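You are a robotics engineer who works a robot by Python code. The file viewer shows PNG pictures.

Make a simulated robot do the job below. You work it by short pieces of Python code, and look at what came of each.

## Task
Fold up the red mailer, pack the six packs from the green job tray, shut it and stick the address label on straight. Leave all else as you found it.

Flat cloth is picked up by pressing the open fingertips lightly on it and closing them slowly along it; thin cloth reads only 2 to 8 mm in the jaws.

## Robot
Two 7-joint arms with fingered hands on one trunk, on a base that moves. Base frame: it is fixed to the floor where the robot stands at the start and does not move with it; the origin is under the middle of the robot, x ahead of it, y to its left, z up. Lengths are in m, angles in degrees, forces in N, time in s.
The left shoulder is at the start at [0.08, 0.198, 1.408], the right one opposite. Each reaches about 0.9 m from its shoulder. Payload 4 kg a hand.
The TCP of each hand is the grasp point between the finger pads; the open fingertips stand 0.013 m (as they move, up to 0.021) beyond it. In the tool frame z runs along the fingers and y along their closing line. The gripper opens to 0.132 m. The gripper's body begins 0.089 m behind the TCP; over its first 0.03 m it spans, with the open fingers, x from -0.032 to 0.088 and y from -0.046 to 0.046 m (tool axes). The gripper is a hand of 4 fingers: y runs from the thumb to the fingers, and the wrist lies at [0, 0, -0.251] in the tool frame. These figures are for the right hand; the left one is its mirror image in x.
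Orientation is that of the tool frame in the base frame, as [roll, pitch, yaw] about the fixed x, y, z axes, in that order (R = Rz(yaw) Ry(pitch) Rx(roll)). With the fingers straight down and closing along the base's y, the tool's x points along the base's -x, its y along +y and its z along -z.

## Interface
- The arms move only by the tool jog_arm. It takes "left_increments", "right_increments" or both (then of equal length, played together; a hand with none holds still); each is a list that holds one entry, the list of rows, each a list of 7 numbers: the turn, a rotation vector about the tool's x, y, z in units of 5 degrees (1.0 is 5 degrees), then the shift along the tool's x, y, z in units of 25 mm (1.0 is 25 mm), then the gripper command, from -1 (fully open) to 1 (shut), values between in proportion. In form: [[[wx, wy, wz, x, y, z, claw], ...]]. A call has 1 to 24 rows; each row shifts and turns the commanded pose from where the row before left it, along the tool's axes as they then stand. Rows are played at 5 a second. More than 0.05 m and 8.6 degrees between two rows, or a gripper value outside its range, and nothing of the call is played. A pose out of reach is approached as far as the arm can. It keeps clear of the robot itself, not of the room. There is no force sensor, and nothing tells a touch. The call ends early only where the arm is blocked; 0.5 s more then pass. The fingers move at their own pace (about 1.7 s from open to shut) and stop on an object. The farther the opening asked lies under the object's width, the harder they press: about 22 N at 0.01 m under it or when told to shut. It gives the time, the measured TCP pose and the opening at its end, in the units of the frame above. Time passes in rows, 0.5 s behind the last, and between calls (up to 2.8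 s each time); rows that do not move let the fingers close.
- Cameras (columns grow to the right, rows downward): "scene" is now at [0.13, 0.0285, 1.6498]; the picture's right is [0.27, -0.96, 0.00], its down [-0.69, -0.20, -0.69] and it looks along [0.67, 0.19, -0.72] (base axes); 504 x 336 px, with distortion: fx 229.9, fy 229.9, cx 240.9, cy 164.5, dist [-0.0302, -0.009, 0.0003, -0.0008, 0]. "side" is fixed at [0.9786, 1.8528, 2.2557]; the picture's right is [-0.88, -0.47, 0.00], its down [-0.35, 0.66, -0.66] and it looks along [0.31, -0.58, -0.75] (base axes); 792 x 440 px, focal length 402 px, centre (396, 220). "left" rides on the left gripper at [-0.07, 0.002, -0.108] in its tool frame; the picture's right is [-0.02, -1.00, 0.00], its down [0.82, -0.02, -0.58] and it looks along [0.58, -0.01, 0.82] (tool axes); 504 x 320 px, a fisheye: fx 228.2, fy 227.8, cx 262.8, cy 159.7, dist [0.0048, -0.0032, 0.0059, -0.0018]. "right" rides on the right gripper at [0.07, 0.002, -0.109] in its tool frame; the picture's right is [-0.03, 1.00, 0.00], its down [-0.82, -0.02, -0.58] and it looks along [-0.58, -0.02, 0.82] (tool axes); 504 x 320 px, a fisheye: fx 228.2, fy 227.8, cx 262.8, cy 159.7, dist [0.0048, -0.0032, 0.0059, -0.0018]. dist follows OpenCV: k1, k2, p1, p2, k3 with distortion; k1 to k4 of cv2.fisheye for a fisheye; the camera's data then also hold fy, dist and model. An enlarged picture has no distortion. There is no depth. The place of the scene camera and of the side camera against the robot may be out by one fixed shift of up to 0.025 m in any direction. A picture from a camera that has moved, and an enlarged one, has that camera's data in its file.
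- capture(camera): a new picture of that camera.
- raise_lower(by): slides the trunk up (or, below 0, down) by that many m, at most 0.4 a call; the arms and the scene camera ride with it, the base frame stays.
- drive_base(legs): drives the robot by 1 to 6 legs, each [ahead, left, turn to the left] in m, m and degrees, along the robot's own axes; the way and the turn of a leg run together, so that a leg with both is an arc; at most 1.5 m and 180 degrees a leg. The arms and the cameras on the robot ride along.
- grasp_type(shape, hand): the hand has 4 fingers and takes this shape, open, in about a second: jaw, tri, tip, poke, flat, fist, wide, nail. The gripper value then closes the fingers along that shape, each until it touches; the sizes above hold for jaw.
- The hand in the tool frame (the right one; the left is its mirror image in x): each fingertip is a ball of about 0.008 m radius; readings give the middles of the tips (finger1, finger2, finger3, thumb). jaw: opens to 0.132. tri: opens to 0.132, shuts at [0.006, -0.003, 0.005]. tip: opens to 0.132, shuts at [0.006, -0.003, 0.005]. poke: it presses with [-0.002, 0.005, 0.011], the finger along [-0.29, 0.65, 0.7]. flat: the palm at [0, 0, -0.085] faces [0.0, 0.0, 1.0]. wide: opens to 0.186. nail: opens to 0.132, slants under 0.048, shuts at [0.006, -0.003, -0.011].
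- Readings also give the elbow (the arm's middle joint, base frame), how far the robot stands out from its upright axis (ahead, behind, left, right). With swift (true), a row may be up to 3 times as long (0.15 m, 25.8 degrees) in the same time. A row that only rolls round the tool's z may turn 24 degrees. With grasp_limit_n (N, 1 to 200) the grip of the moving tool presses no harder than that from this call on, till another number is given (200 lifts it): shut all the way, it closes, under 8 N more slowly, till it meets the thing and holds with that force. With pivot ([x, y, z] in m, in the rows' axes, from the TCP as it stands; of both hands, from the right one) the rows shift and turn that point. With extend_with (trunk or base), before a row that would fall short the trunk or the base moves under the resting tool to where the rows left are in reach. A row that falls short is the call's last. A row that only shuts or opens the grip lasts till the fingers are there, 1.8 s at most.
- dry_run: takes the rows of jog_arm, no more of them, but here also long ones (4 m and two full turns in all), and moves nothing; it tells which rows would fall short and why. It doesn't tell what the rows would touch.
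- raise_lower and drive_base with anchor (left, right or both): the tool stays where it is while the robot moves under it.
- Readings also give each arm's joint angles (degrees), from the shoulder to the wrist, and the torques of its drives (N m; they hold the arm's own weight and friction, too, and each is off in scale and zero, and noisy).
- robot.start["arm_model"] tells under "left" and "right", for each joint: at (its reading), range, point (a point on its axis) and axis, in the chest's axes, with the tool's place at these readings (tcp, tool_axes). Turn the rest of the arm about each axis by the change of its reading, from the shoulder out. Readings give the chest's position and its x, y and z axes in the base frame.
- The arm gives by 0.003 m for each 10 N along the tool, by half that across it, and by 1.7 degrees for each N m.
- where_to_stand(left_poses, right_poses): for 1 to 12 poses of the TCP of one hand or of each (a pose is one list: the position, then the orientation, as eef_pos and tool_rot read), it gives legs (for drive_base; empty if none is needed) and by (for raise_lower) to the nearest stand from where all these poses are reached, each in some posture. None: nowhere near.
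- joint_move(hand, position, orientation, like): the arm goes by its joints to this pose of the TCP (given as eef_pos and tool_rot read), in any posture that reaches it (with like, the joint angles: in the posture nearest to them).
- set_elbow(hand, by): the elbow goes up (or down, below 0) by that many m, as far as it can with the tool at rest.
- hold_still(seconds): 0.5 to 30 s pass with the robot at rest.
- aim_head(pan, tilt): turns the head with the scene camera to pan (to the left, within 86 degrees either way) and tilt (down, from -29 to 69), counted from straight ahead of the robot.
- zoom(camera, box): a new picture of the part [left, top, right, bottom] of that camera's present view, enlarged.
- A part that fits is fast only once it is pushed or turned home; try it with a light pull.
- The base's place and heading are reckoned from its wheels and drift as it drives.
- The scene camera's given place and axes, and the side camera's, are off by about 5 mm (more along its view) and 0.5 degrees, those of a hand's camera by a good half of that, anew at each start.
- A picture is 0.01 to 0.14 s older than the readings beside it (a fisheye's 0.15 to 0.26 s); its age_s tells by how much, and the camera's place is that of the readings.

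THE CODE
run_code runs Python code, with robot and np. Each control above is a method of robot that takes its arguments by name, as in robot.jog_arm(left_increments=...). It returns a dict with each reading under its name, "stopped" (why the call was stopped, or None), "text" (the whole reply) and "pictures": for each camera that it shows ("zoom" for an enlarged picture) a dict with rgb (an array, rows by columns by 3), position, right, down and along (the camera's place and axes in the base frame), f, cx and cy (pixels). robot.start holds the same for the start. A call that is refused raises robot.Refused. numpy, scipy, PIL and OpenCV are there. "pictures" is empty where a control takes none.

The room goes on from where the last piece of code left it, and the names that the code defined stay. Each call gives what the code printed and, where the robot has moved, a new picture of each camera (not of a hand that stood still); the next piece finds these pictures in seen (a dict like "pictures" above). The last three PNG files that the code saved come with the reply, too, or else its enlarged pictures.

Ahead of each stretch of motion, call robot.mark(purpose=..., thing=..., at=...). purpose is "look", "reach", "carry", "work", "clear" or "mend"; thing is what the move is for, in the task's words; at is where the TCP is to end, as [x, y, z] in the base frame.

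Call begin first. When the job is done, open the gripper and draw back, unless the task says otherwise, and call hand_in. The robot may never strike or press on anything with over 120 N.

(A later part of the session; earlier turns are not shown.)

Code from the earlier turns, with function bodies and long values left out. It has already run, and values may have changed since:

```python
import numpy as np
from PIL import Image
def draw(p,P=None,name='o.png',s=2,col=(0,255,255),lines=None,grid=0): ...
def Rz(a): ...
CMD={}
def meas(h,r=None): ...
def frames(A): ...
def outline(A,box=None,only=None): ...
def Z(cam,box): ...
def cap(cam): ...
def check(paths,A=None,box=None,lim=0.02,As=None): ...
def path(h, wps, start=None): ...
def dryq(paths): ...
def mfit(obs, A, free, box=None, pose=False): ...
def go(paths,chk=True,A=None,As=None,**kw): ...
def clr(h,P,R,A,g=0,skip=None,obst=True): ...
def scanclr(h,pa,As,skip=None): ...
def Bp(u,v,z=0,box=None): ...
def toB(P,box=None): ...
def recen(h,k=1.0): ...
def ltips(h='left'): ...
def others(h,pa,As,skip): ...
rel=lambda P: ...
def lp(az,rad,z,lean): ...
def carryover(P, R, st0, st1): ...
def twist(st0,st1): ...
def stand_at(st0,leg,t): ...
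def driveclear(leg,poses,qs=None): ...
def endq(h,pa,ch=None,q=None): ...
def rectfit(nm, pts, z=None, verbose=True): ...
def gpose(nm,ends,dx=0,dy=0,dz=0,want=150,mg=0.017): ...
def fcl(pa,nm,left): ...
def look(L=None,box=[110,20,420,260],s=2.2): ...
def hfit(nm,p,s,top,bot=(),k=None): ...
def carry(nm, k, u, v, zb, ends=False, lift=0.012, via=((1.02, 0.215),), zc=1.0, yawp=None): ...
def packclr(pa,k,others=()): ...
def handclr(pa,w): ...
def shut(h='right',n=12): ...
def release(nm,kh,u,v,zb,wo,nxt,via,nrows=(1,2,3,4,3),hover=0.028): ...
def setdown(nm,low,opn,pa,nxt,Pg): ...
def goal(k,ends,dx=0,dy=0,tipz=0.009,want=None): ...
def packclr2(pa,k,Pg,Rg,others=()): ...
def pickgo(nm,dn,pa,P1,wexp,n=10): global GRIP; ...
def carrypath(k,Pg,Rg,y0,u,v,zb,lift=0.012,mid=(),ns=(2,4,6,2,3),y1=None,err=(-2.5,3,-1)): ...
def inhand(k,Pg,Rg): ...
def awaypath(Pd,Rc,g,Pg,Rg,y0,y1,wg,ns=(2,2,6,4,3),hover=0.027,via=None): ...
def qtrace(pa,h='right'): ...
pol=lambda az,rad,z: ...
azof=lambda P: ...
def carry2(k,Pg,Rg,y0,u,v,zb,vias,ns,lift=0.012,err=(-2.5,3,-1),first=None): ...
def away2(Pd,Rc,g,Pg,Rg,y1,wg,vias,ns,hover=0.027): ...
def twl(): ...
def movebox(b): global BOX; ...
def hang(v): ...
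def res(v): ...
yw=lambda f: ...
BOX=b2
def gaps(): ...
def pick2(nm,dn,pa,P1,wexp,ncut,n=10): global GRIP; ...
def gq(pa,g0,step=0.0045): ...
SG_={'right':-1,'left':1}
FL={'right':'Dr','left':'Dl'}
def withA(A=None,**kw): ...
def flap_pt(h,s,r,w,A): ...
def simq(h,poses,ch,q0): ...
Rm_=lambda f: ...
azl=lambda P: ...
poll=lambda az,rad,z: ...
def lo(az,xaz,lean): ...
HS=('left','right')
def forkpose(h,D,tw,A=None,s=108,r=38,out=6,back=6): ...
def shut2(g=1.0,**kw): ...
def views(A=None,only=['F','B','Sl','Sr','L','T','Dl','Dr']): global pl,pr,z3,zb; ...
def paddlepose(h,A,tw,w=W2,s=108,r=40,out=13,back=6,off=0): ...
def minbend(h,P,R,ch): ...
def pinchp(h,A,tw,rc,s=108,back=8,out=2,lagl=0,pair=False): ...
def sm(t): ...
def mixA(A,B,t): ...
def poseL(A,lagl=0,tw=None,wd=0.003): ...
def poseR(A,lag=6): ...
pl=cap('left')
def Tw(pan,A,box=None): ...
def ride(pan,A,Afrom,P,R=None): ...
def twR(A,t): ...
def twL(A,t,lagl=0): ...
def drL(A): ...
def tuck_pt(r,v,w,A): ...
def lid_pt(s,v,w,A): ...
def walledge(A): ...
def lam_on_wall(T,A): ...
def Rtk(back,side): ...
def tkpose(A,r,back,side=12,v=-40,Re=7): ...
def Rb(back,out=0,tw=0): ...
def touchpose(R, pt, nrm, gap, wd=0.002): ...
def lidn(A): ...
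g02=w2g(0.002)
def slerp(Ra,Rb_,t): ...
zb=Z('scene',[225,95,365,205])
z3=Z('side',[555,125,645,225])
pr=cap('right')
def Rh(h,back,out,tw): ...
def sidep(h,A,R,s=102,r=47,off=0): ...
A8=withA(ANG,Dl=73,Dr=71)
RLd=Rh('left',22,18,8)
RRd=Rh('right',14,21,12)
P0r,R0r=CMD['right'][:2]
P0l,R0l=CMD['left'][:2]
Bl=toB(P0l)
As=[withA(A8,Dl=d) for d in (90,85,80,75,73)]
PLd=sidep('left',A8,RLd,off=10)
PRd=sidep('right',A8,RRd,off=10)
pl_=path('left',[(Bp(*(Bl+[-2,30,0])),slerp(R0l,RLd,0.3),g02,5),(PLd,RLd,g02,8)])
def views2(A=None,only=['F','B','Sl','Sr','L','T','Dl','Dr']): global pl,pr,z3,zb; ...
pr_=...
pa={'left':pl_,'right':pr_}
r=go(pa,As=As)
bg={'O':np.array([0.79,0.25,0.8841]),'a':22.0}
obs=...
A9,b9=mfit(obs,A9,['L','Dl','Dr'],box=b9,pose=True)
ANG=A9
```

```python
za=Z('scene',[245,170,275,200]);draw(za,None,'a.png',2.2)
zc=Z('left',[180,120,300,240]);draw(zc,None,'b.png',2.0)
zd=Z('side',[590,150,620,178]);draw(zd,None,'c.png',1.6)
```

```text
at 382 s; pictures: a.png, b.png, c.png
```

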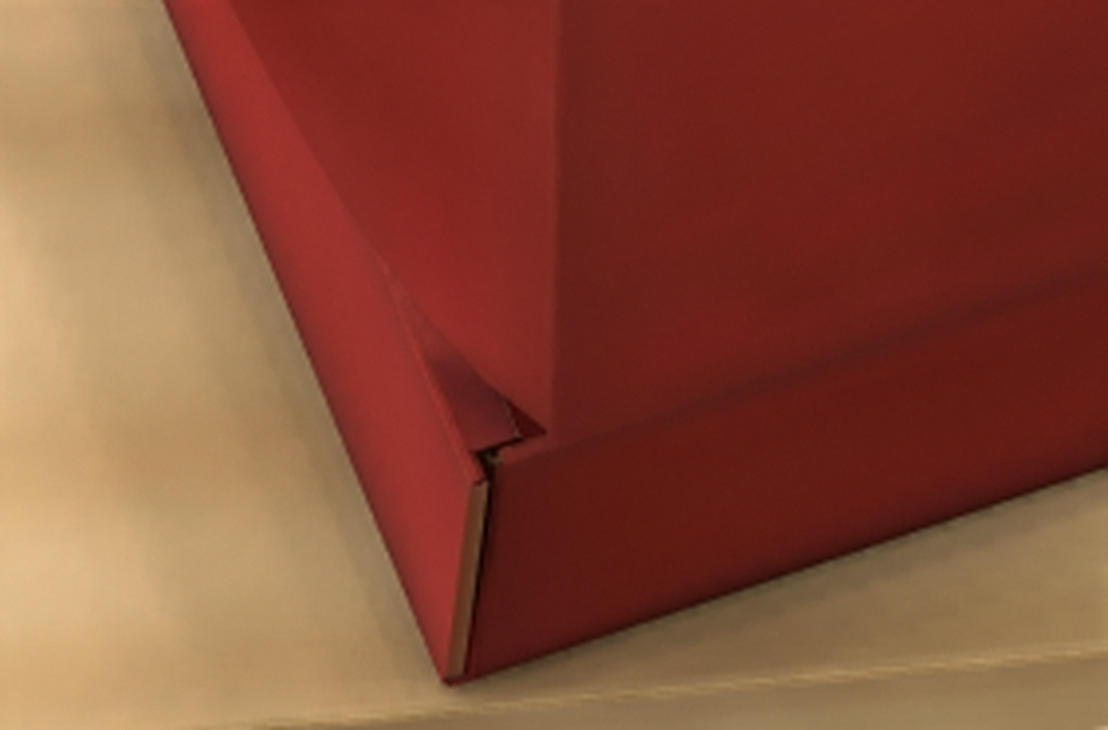

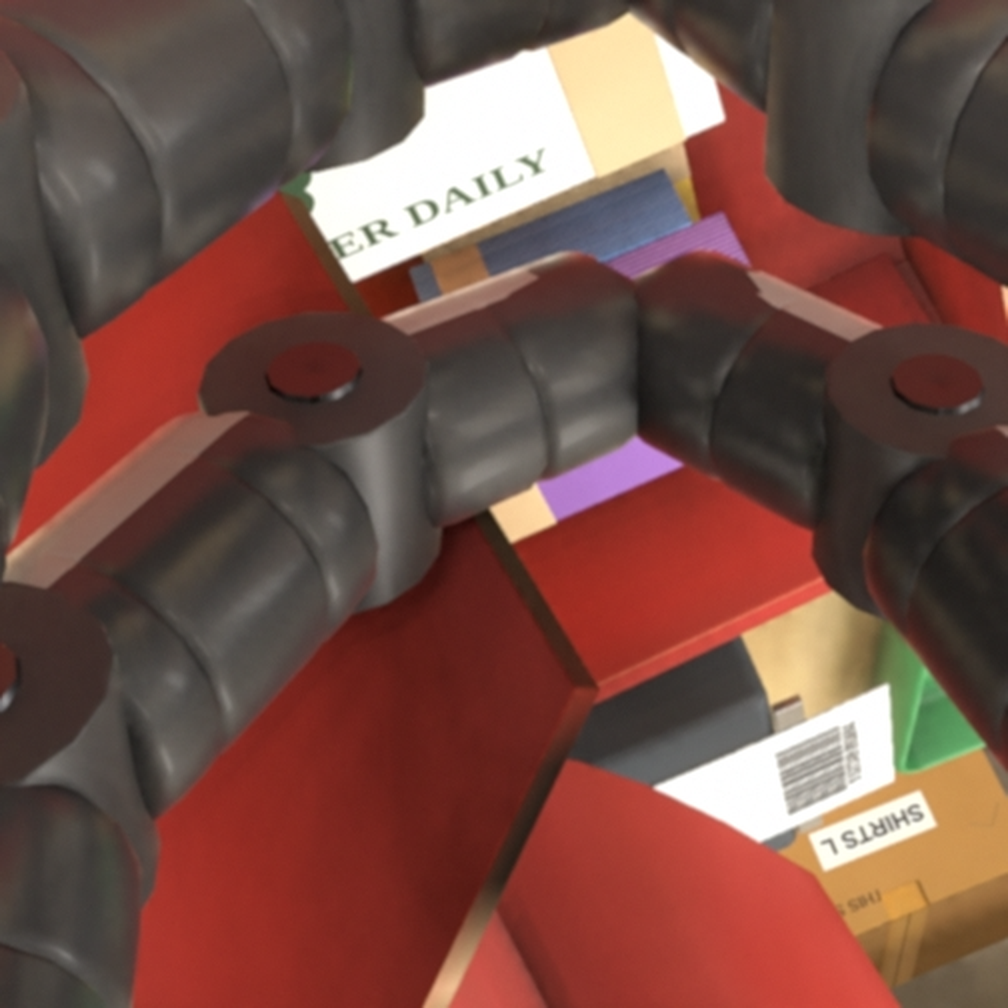

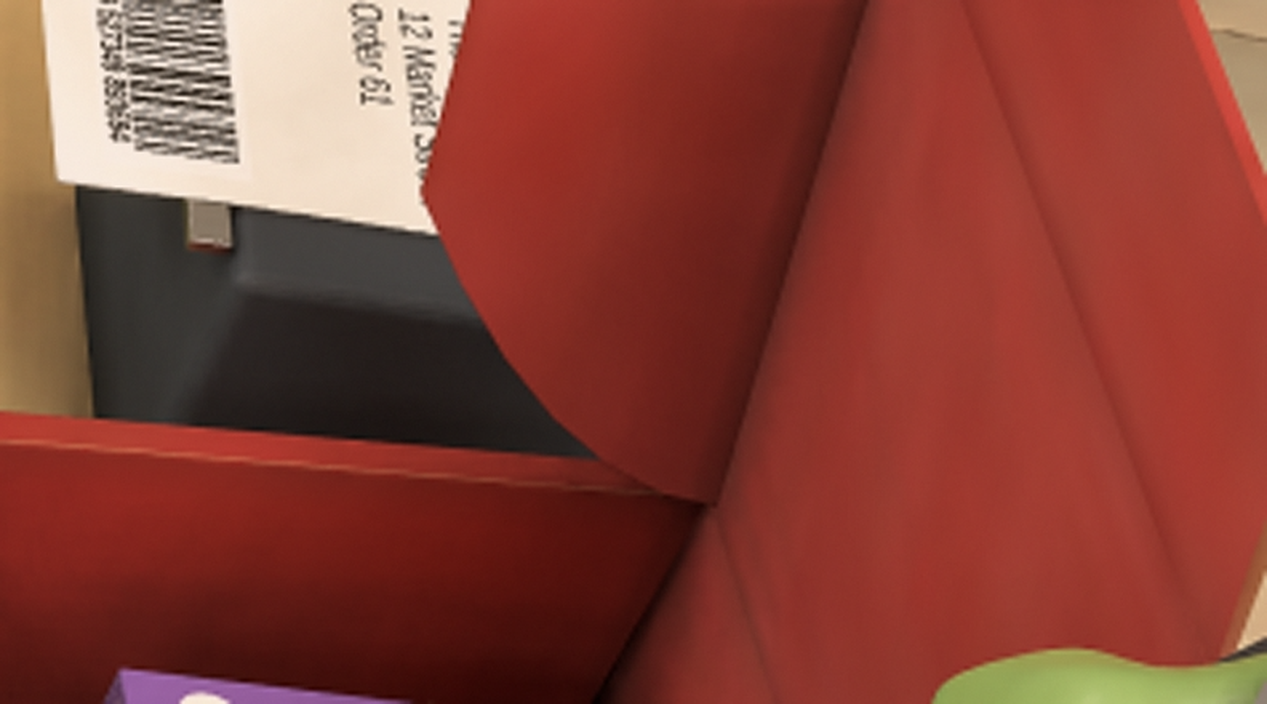

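```python
ANG=withA(A9,lam=11)
def flapn(h,A): return -frames(A)[FL[h]][:3,2]
def sidep2(h,A,R,s=102,r=47,gap=-0.7):
    sg=SG_[h];n=Rz(BOX['a'])@flapn(h,A);c=R@np.array([0.018*sg,0,0.004]);T=np.array([[0.018*sg,sy*0.0046,0.004] for sy in(1,-1)])@R.T
    return Bp(*flap_pt(h,s,r,-2.5,A))-c+n*(0.008+gap/1000-((T-c)@n).min())
recen('left');recen('right')
P0l,R0l=CMD['left'][:2];Bl=toB(P0l)
PLd=sidep2('left',ANG,R0l,gap=9)
pl_=path('left',[(Bp(*(Bl+[-3,20,0])),R0l,g02,2),(PLd,R0l,g02,3)])
print(Bl,toB(PLd));scanclr('left',pl_,[ANG])
robot.mark(purpose='mend',thing='left dust flap of the red mailer',at=PLd.tolist())
r=go({'left':pl_})
if r: views2(ANG);print(ltips('left'),ltips('right'))
```

```text
[ 17.5543 159.6604 161.    ] [-25.4879 166.8427 164.5705]
0:Dl13 1:Dl18 2:Dl17 3:Dl9 4:Dl6
5 rows; left/tip/Dl 6@4 {'left': array([ -21.,  -27.,   49.,  100.,   46., -116., -116.])}
left B [-25.6 170.2 163.9] err [-0.1  3.3 -0.7] [ 0.1 -0.1 -0. ] w 0.0002 q [-21.4, -28.4, 49.8, 100.7, 45.3, -116.2, -116.1] elb [-304.  449.  253.]
[[-22.4 185.4 151.4]
 [-36.7 153.5 163.5]
 [-27.6 151.5 166.6]
 [-14.9 183.  156.8]] [[ -18.7 -174.4  150.6]
 [ -25.4 -140.1  163.3]
 [ -16.7 -139.7  165.2]
 [ -10.9 -172.8  152.6]]
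at 389 s; pictures: scene, left, side, a.png, b.png, c.png
```

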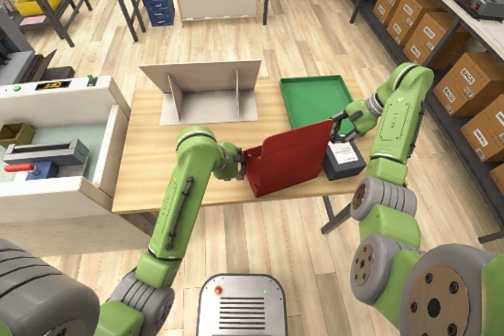

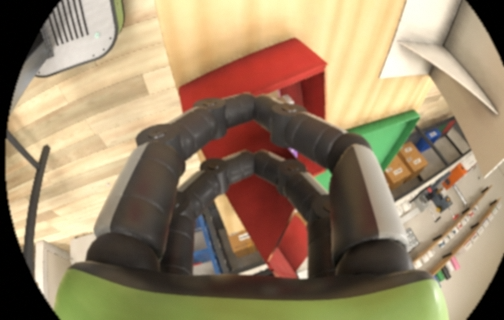

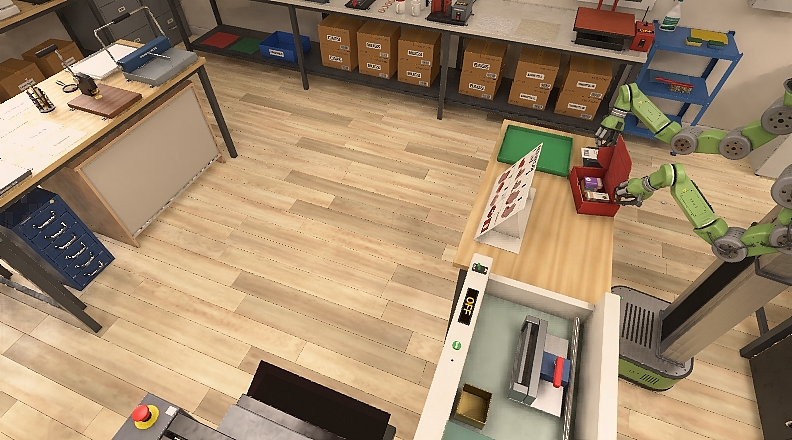

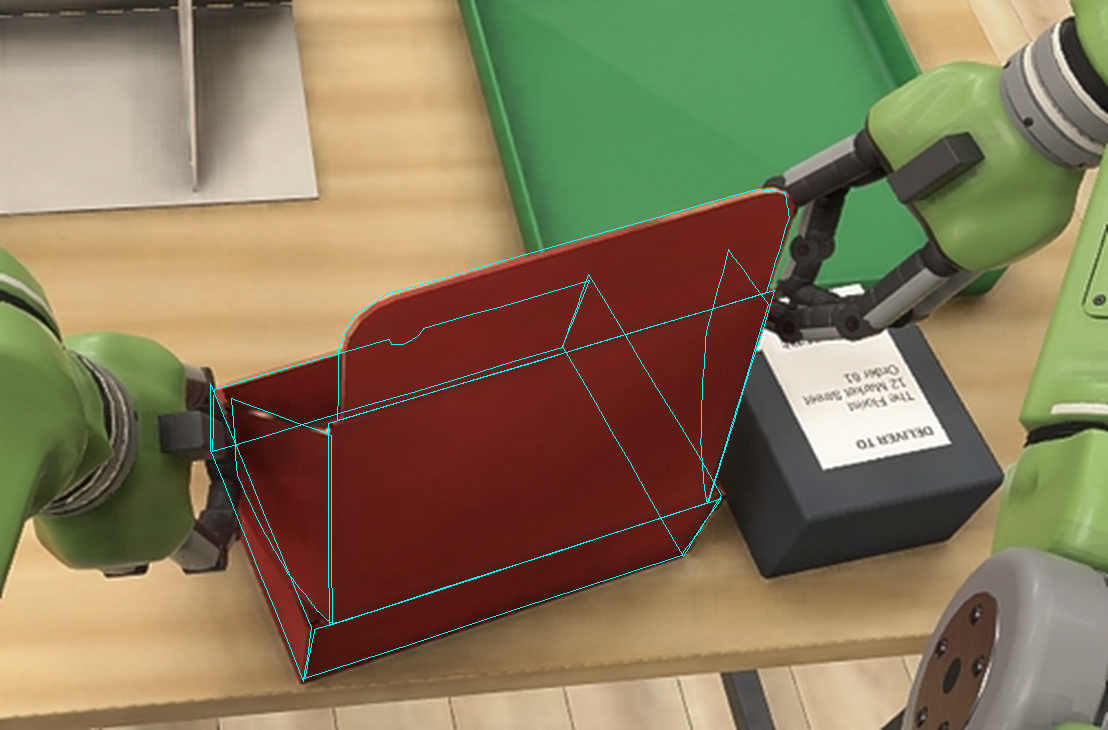

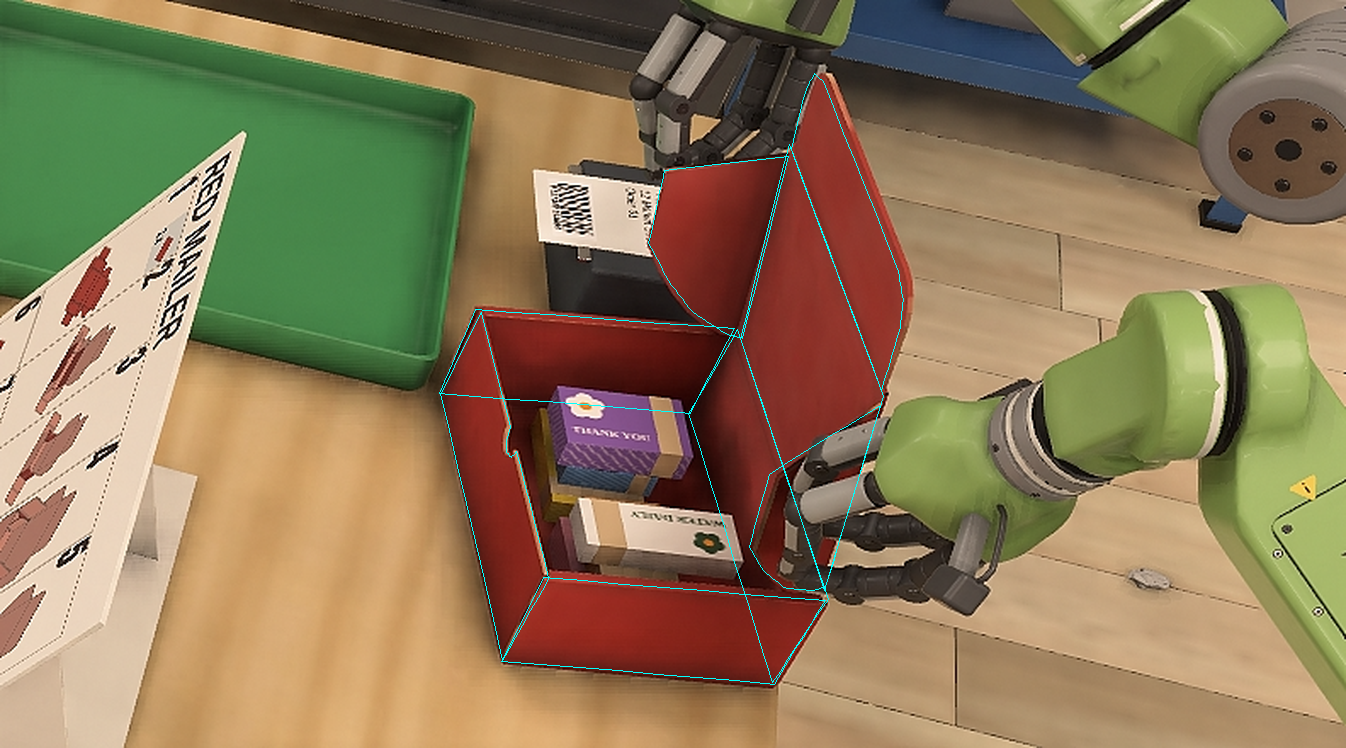

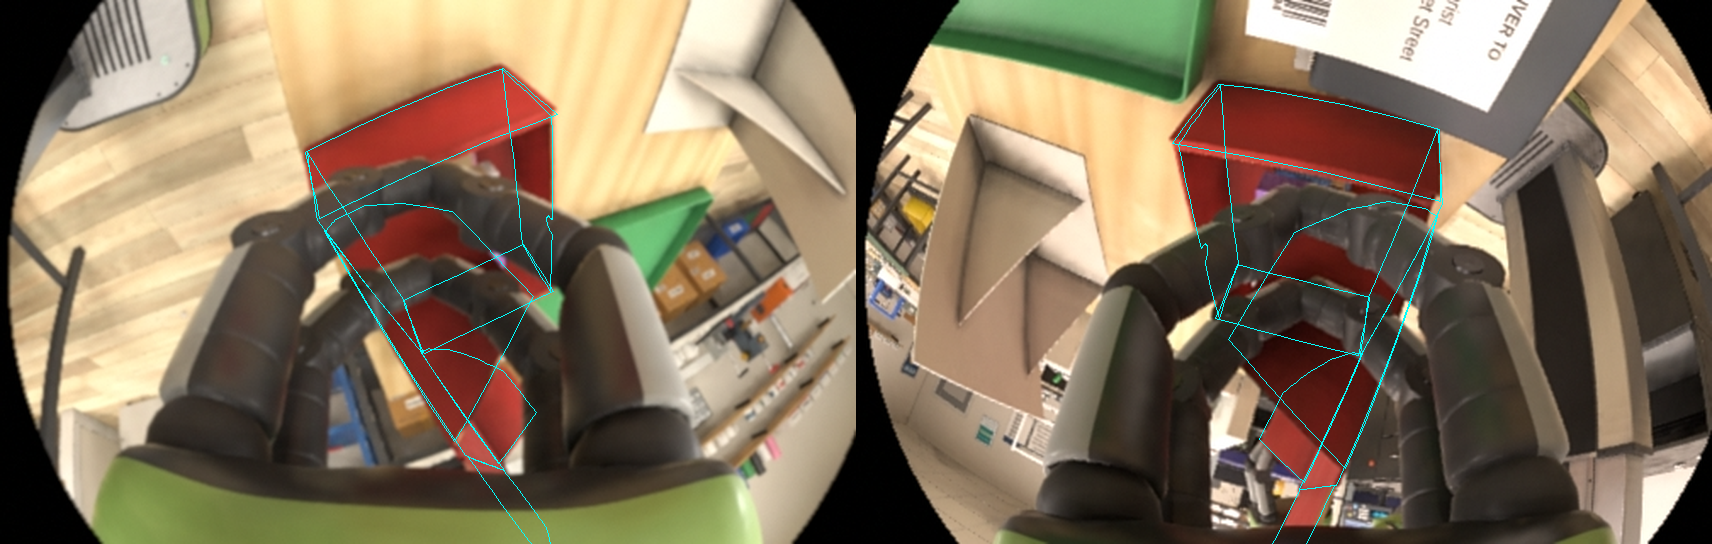

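```python
ANG=withA(ANG,Dl=60)
def flapco(h,A,X):
    q=np.linalg.inv(frames(A)[FL[h]])@np.r_[X,1];return np.round([-q[0]-153.5,SG_[h]*q[1]-110,-q[2]],1)
for h in HS:
    T=ltips(h);print(h,flapco(h,ANG,T[1]),flapco(h,ANG,T[2]))
RL_,RR_=CMD['left'][1],CMD['right'][1]
Dl_=[60,63,69,76,83,89,94,96.5,97];Dr_=[70.4,70.4,72,77,83,89,94,96.5,97]
As=[withA(ANG,Dl=a,Dr=b) for a,b in zip(Dl_,Dr_)]
rL=lambda D:49-7*np.radians(D-60);rR=lambda D:49.5-7*np.radians(D-70)
pa={'left':[(sidep2('left',A_,RL_,s=101.5,r=rL(A_['Dl'])),RL_,g02) for A_ in As],'right':[(sidep2('right',A_,RR_,s=102,r=rR(A_['Dr']),gap=1.5 if i==0 else -0.7),RR_,g02) for i,A_ in enumerate(As)]}
for h in HS: print(np.round(toB(CMD[h][0])),np.round([toB(x[0]) for x in pa[h]]).tolist());others(h,pa[h],As,[FL[h]])
robot.mark(purpose='work',thing='dust flaps of the red mailer',at=pa['right'][-1][0].tolist())
r=go(pa,As=As)
if r: A10=As[-1];views2(A10);print(ltips('left'),ltips('right'))
```

```text
left [98.2 46.  24.7] [103.   52.2  18.8]
right [100.2  47.   16.2] [103.7  54.5  13.1]
[-25. 167. 165.] [[-22.0, 162.0, 163.0], [-21.0, 160.0, 163.0], [-18.0, 155.0, 163.0], [-16.0, 149.0, 162.0], [-15.0, 143.0, 162.0], [-14.0, 138.0, 162.0], [-14.0, 134.0, 162.0], [-14.0, 132.0, 162.0], [-14.0, 132.0, 162.0]]
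0:L37 1:L35 2:L32 3:L28 4:L24 5:L20 6:L16 7:L14 8:L14
[ -20. -159.  162.] [[-20.0, -157.0, 162.0], [-19.0, -155.0, 162.0], [-18.0, -153.0, 162.0], [-17.0, -149.0, 161.0], [-15.0, -144.0, 161.0], [-15.0, -138.0, 161.0], [-15.0, -134.0, 161.0], [-15.0, -132.0, 161.0], [-15.0, -131.0, 161.0]]
0:L31 1:L30 2:L29 3:L26 4:L21 5:L17 6:L12 7:L10 8:L10
9 rows; left/tip/Dl -4@0, right/tip/Dr -3@1, left/fing/Dl 1@0, right/fing/Dr 2@1 {'left': array([ -24.,  -21.,   48.,   94.,   43., -114., -115.]), 'right': array([  19.,   18.,   30.,   64.,  140.,  156., -103.])}
left B [-14.2 133.3 162.4] err [-0.3  1.8  0.6] [ 0.2  0.  -0.2] w 0.0002 q [-24.8, -21.7, 49.0, 94.1, 43.0, -114.6, -114.2] elb [-283.  424.  257.]
right B [ -13.4 -132.1  160.9] err [ 1.5 -0.9 -0.1] [ 0.2 -0.2  0. ] w 0.0 q [19.5, 17.5, 31.3, 64.4, 140.1, 156.5, -103.2] elb [-296.  -38.  302.]
[[-11.  148.5 149.9]
 [-25.4 116.6 162. ]
 [-16.2 114.7 165. ]
 [ -3.5 146.1 155.3]] [[ -11.7 -147.6  149.3]
 [ -18.5 -113.3  162. ]
 [  -9.8 -112.9  163.9]
 [  -4.8 -146.   150.9]]
at 398 s; pictures: scene, right, left, side, a.png, b.png, c.png
```

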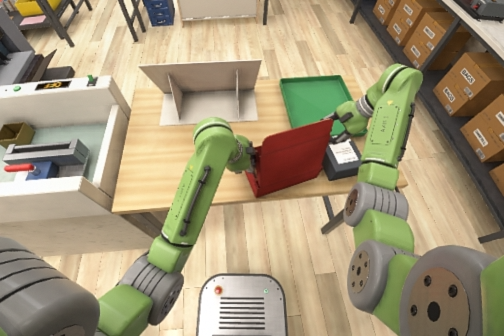

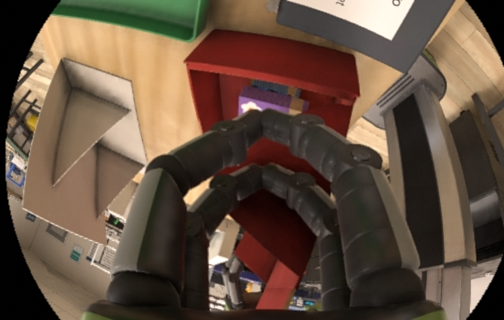

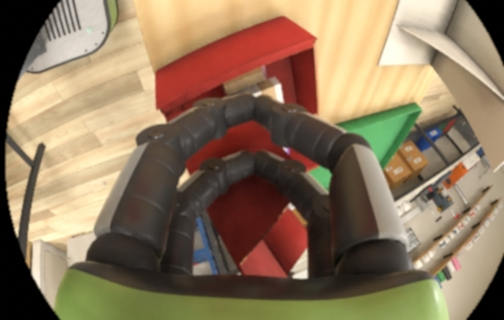

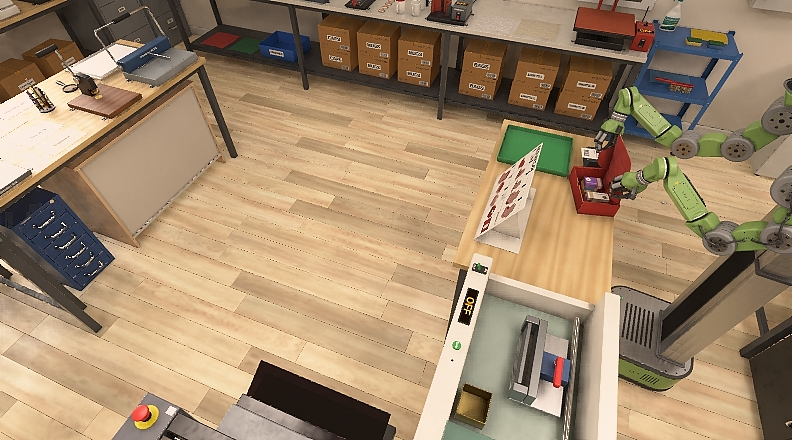

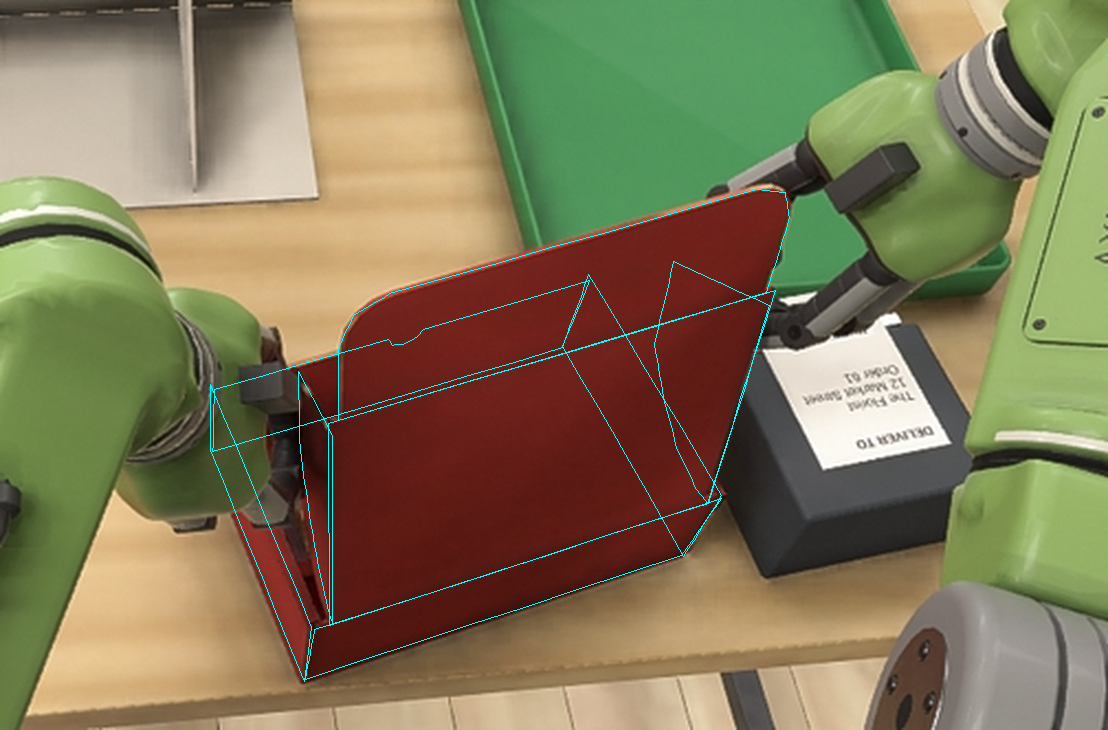

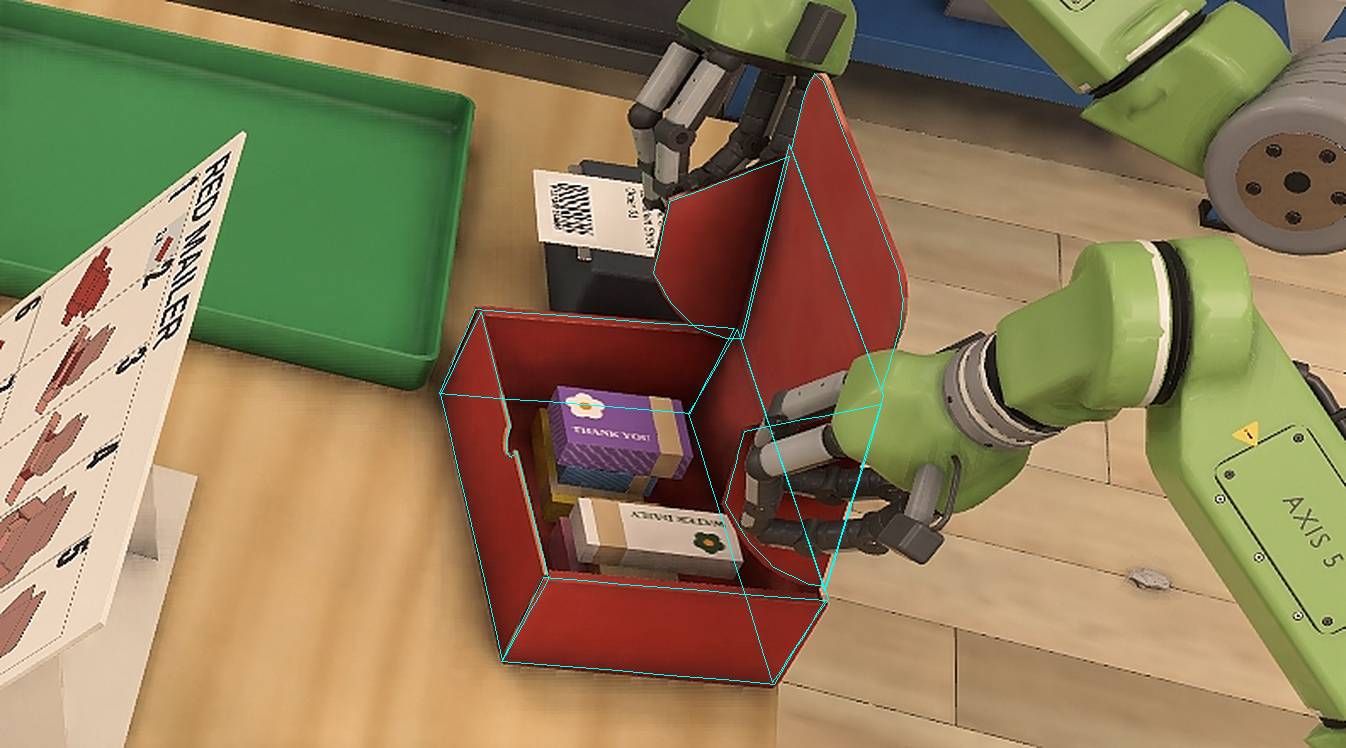

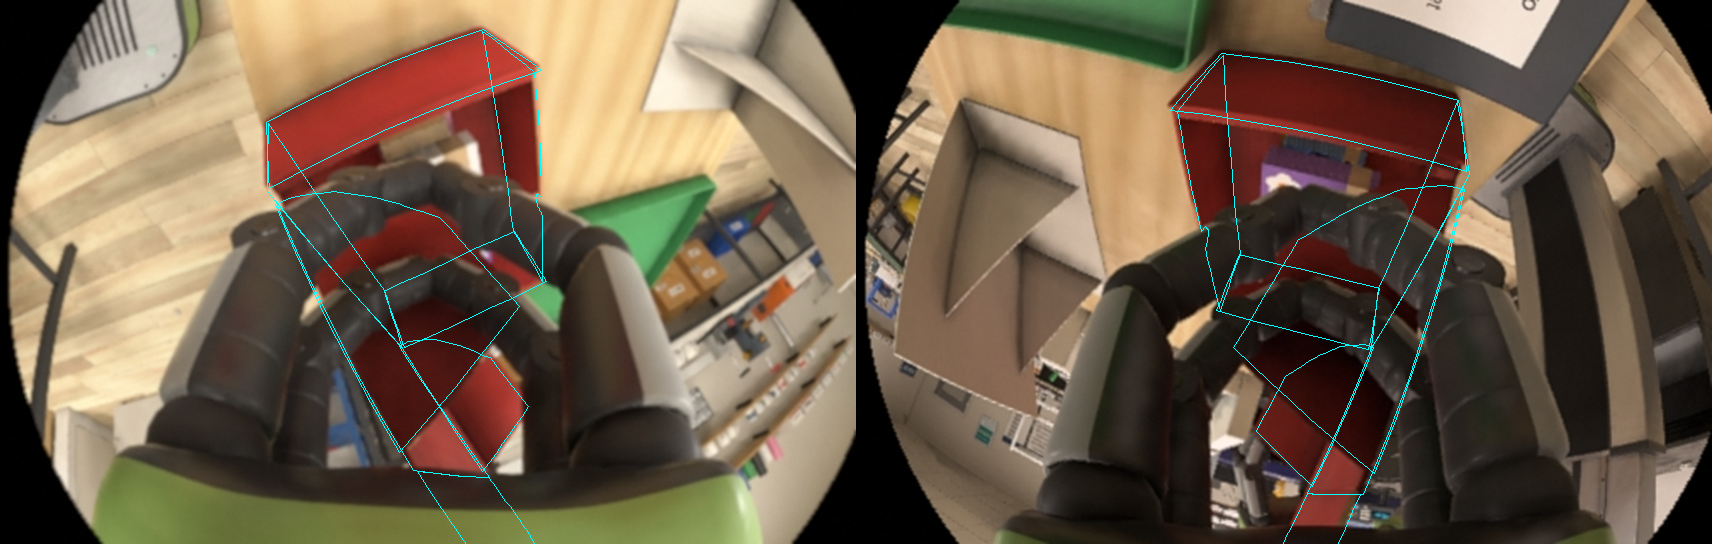

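```python
ANG=A10
lams=[12.5,16,21,27,33,39,44,47,48]
As=[withA(A10,lam=l) for l in lams]
tipc={h:CMD[h][0]+CMD[h][1]@np.array([0.018*SG_[h],0,0.004]) for h in HS}
pa={h:[(ride('L',A_,A10,tipc[h])-tipc[h]+CMD[h][0],CMD[h][1],g02) for A_ in As] for h in HS}
for h in HS: others(h,pa[h],As,[FL[h]])
print({k:round(v) for k,v in clr('right',*pa['right'][-1][:2],As[-1],g02).items() if v<30})
robot.mark(purpose='work',thing='lid of the red mailer',at=pa['right'][-1][0].tolist())
check(pa,As=As);print(dryq(pa))
```

```text
0:L14 1:L14 2:L13 3:L13 4:L13 5:L13 6:L11 7:L10 8:L9
0:L10 1:L10 2:L9 3:L9 4:L9 5:L9 6:L9 7:L9 8:L9
{'L': 9, 'T': 19, 'Sr': 21, 'Rr': 21, 'Ir': 21, 'Dr': -1, 'label': 29}
9 rows; left/tip/Dl -2@8, right/tip/Dr -1@8, left/fing/Dl 1@8, right/fing/Dr 3@8 {'left': array([ -20.,  -14.,   40.,   86.,   39., -102., -126.]), 'right': array([ 16.,  29.,  14.,  59., 157., 133., -87.])}
every row is in reach
at 400 s; pictures: scene, side
```

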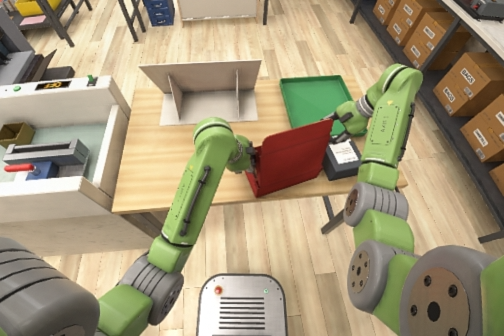

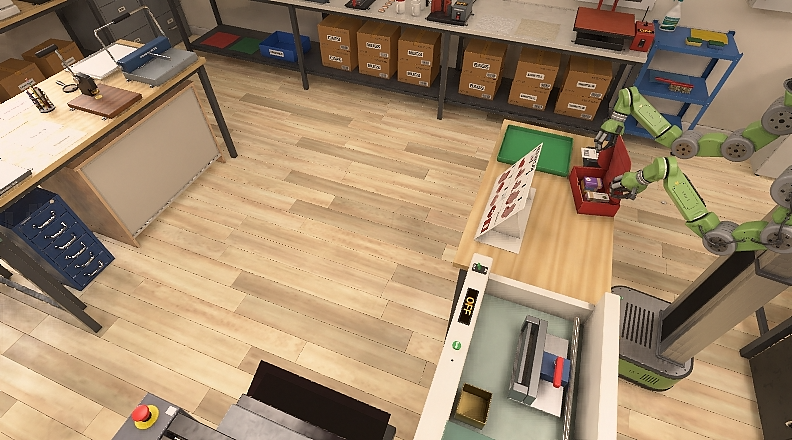

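```python
lams=[12.5,16,21,27,33,39,45,50,53,54]
As=[withA(A10,lam=l) for l in lams]
pa={h:[(ride('L',A_,A10,tipc[h])-tipc[h]+CMD[h][0],CMD[h][1],g02) for A_ in As] for h in HS}
for h in HS: others(h,pa[h],As,[FL[h]])
robot.mark(purpose='work',thing='lid of the red mailer',at=pa['right'][-1][0].tolist())
r=go(pa,As=As)
if r: A11=As[-1];views2(A11);print(ltips('left'),ltips('right'))
```

```text
0:L14 1:L14 2:L13 3:L13 4:L13 5:L13 6:L10 7:L9 8:L7 9:L6
0:L10 1:L10 2:L9 3:L9 4:L9 5:L9 6:L9 7:L9 8:L9 9:L9
10 rows; left/tip/Dl -2@9, right/tip/Dr -1@9, left/fing/Dl 1@9, right/fing/Dr 3@9, left/fing/L 6@9 {'left': array([ -20.,  -14.,   38.,   86.,   38., -100., -127.]), 'right': array([ 16.,  31.,  12.,  58., 159., 129., -86.])}
left B [ 31.3 131.5  92.9] err [ 0.2  0.  -0.9] [ 0.2  0.  -0.2] w 0.0002 q [-19.9, -14.0, 38.7, 85.4, 38.1, -99.7, -127.1] elb [-268.  420.  243.]
right B [  32.4 -130.5   90. ] err [ 2.7  0.8 -1.8] [ 0.2 -0.2  0. ] w 0.0 q [16.3, 30.1, 12.6, 57.3, 159.2, 129.1, -85.5] elb [-265.  -47.  302.]
[[ 34.4 146.7  80.4]
 [ 20.  114.9  92.5]
 [ 29.2 112.9  95.5]
 [ 41.9 144.4  85.8]] [[  34.  -146.    78.4]
 [  27.2 -111.7   91.1]
 [  35.9 -111.3   93. ]
 [  40.9 -144.4   80. ]]
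at 409 s; pictures: scene, right, left, side, a.png, b.png, c.png
```

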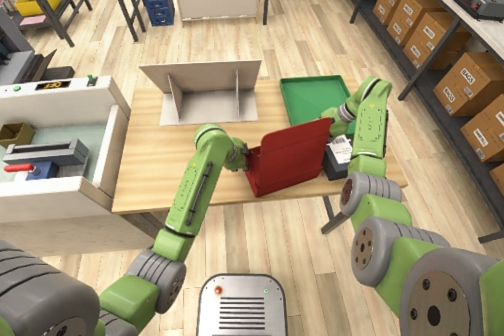

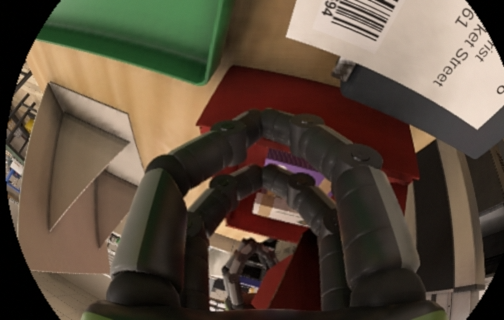

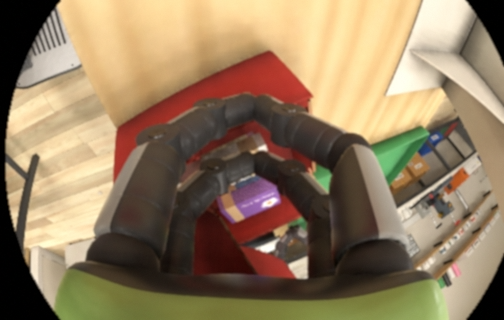

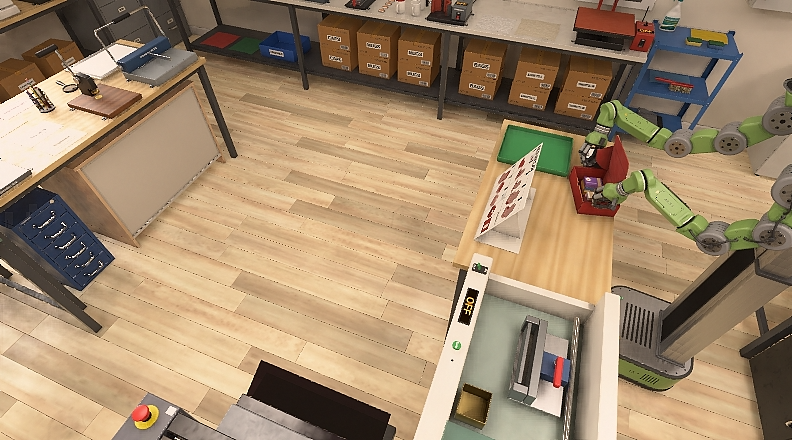

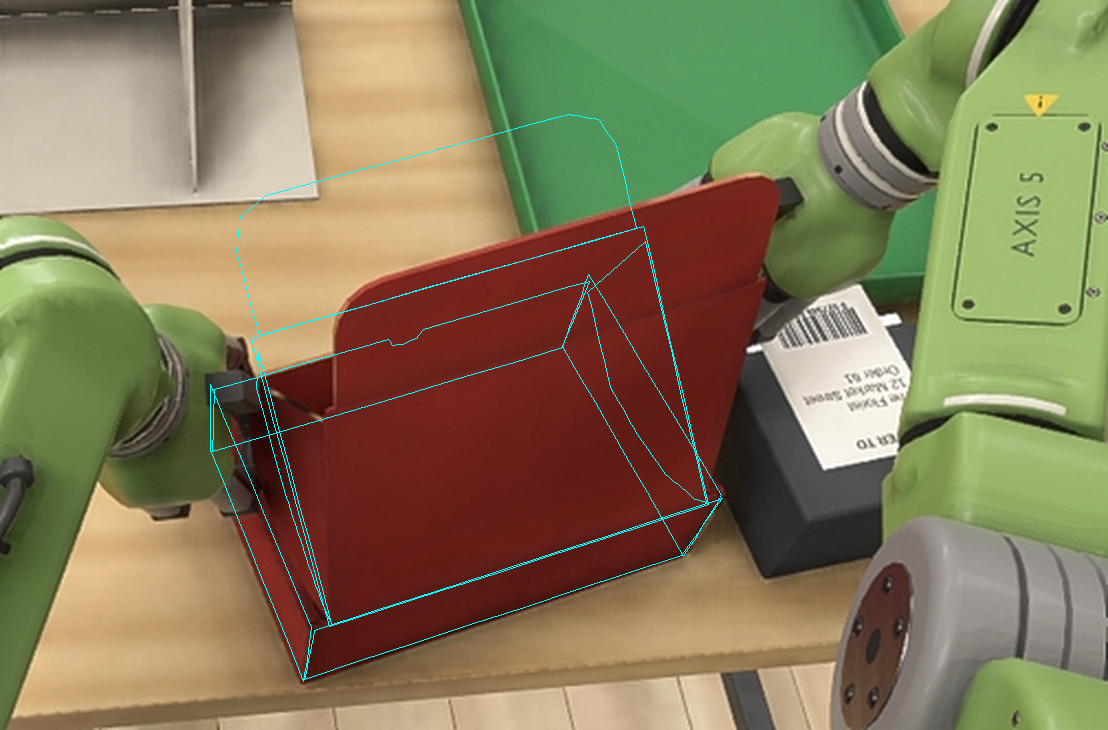

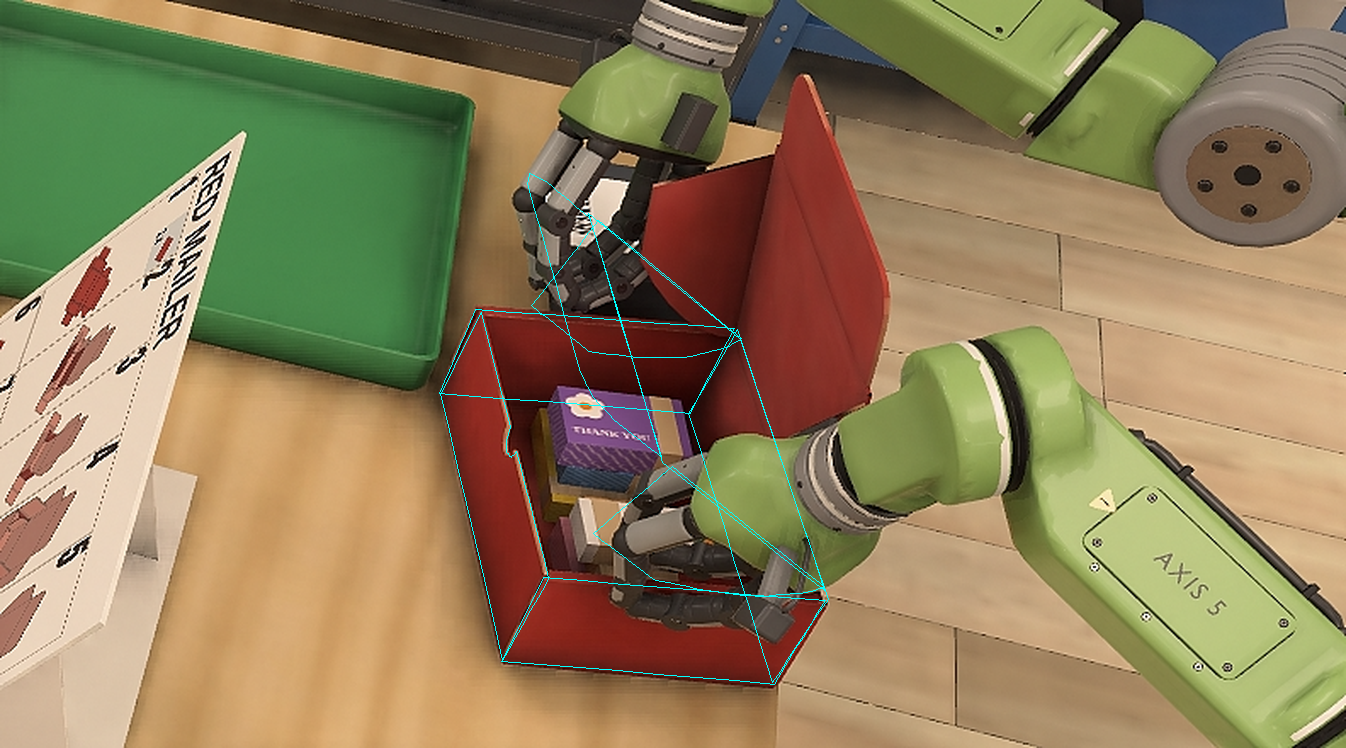

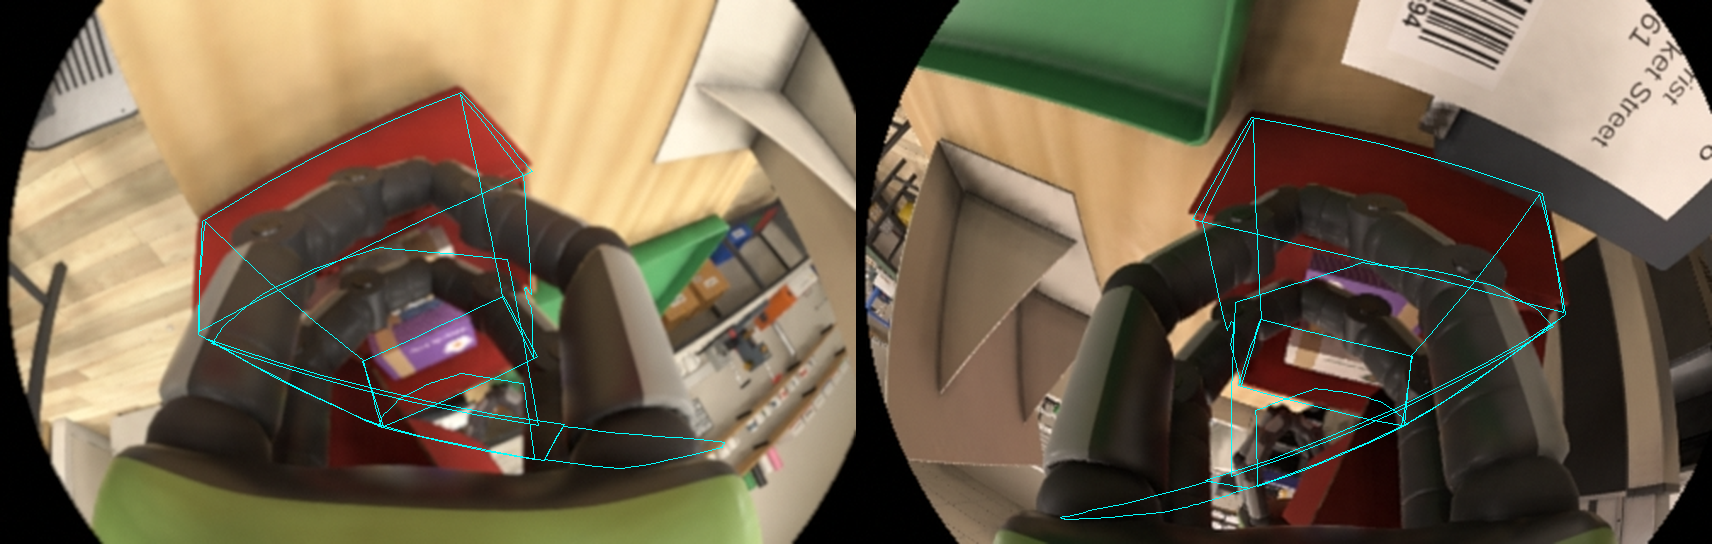

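```python
obs=[(zb,2.2,'base',(-80,120.5),(305,682)),(zb,2.2,'base',(-80,-120.5),(683,555)),(zb,2.2,'L',(-308,110),(325,412)),(zb,2.2,'L',(-308,-110),(764,280)),
(z3,1.7,'base',(80,120.5),(503,662)),(z3,1.7,'base',(-80,120.5),(778,686)),(z3,1.7,'F',(153.5,-117.5),(480,307)),(z3,1.7,'F',(153.5,117.5),(546,572)),
(z3,1.7,'Dr',(-153.5-124.5,-174.5),(652,185)),(z3,1.7,'Dr',(-300,-110),(775,155))]
A12,b12=mfit(obs,withA(ANG,lam=15,Dl=80,Dr=80),['L','Dr'],pose=True)
ANG=A12
za=Z('scene',[225,130,285,200]);draw(za,None,'a.png',2.4,lines=outline(A12,only=['L','T','Dl']))
z3=Z('side',[580,135,630,215]);draw(z3,None,'b.png',2.0,lines=outline(A12,only=['L','T','Dl','Dr']))
for h in HS:
  for D in (70,75,80,85):print(h,D,{k:round(v) for k,v in clr(h,*meas(h),withA(A12,D=D),g02).items() if v<25})
```

```text
[-0.1 -0.7  0. ] {'L': 16.3, 'Dr': 79.5} [-0.7 -0.   1.9  0.6  0.1  0.3  1.3  0.6 -0.6 -0.3 -1.9 -1.   0.3  2.6  0.9  1.7 -0.8  0.  -0.4  0.7]
left 70 {'FEl': 19, 'Sl': 9, 'Rl': 8, 'Il': 8, 'Dl': -4}
left 75 {'FEl': 19, 'Sl': 9, 'Rl': 8, 'Il': 8, 'Dl': -2}
left 80 {'FEl': 19, 'Sl': 9, 'Rl': 8, 'Il': 8, 'Dl': 3}
left 85 {'FEl': 19, 'Sl': 9, 'Rl': 8, 'Il': 8, 'Dl': 8}
right 70 {'FEr': 18, 'Sr': 9, 'Rr': 8, 'Ir': 8, 'Dr': -7, 'label': 22}
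right 75 {'FEr': 18, 'Sr': 9, 'Rr': 8, 'Ir': 8, 'Dr': -4, 'label': 22}
right 80 {'FEr': 18, 'Sr': 9, 'Rr': 8, 'Ir': 8, 'Dr': -2, 'label': 22}
right 85 {'FEr': 18, 'Sr': 9, 'Rr': 8, 'Ir': 8, 'Dr': 3, 'label': 22}
at 412 s; pictures: a.png, b.png
```

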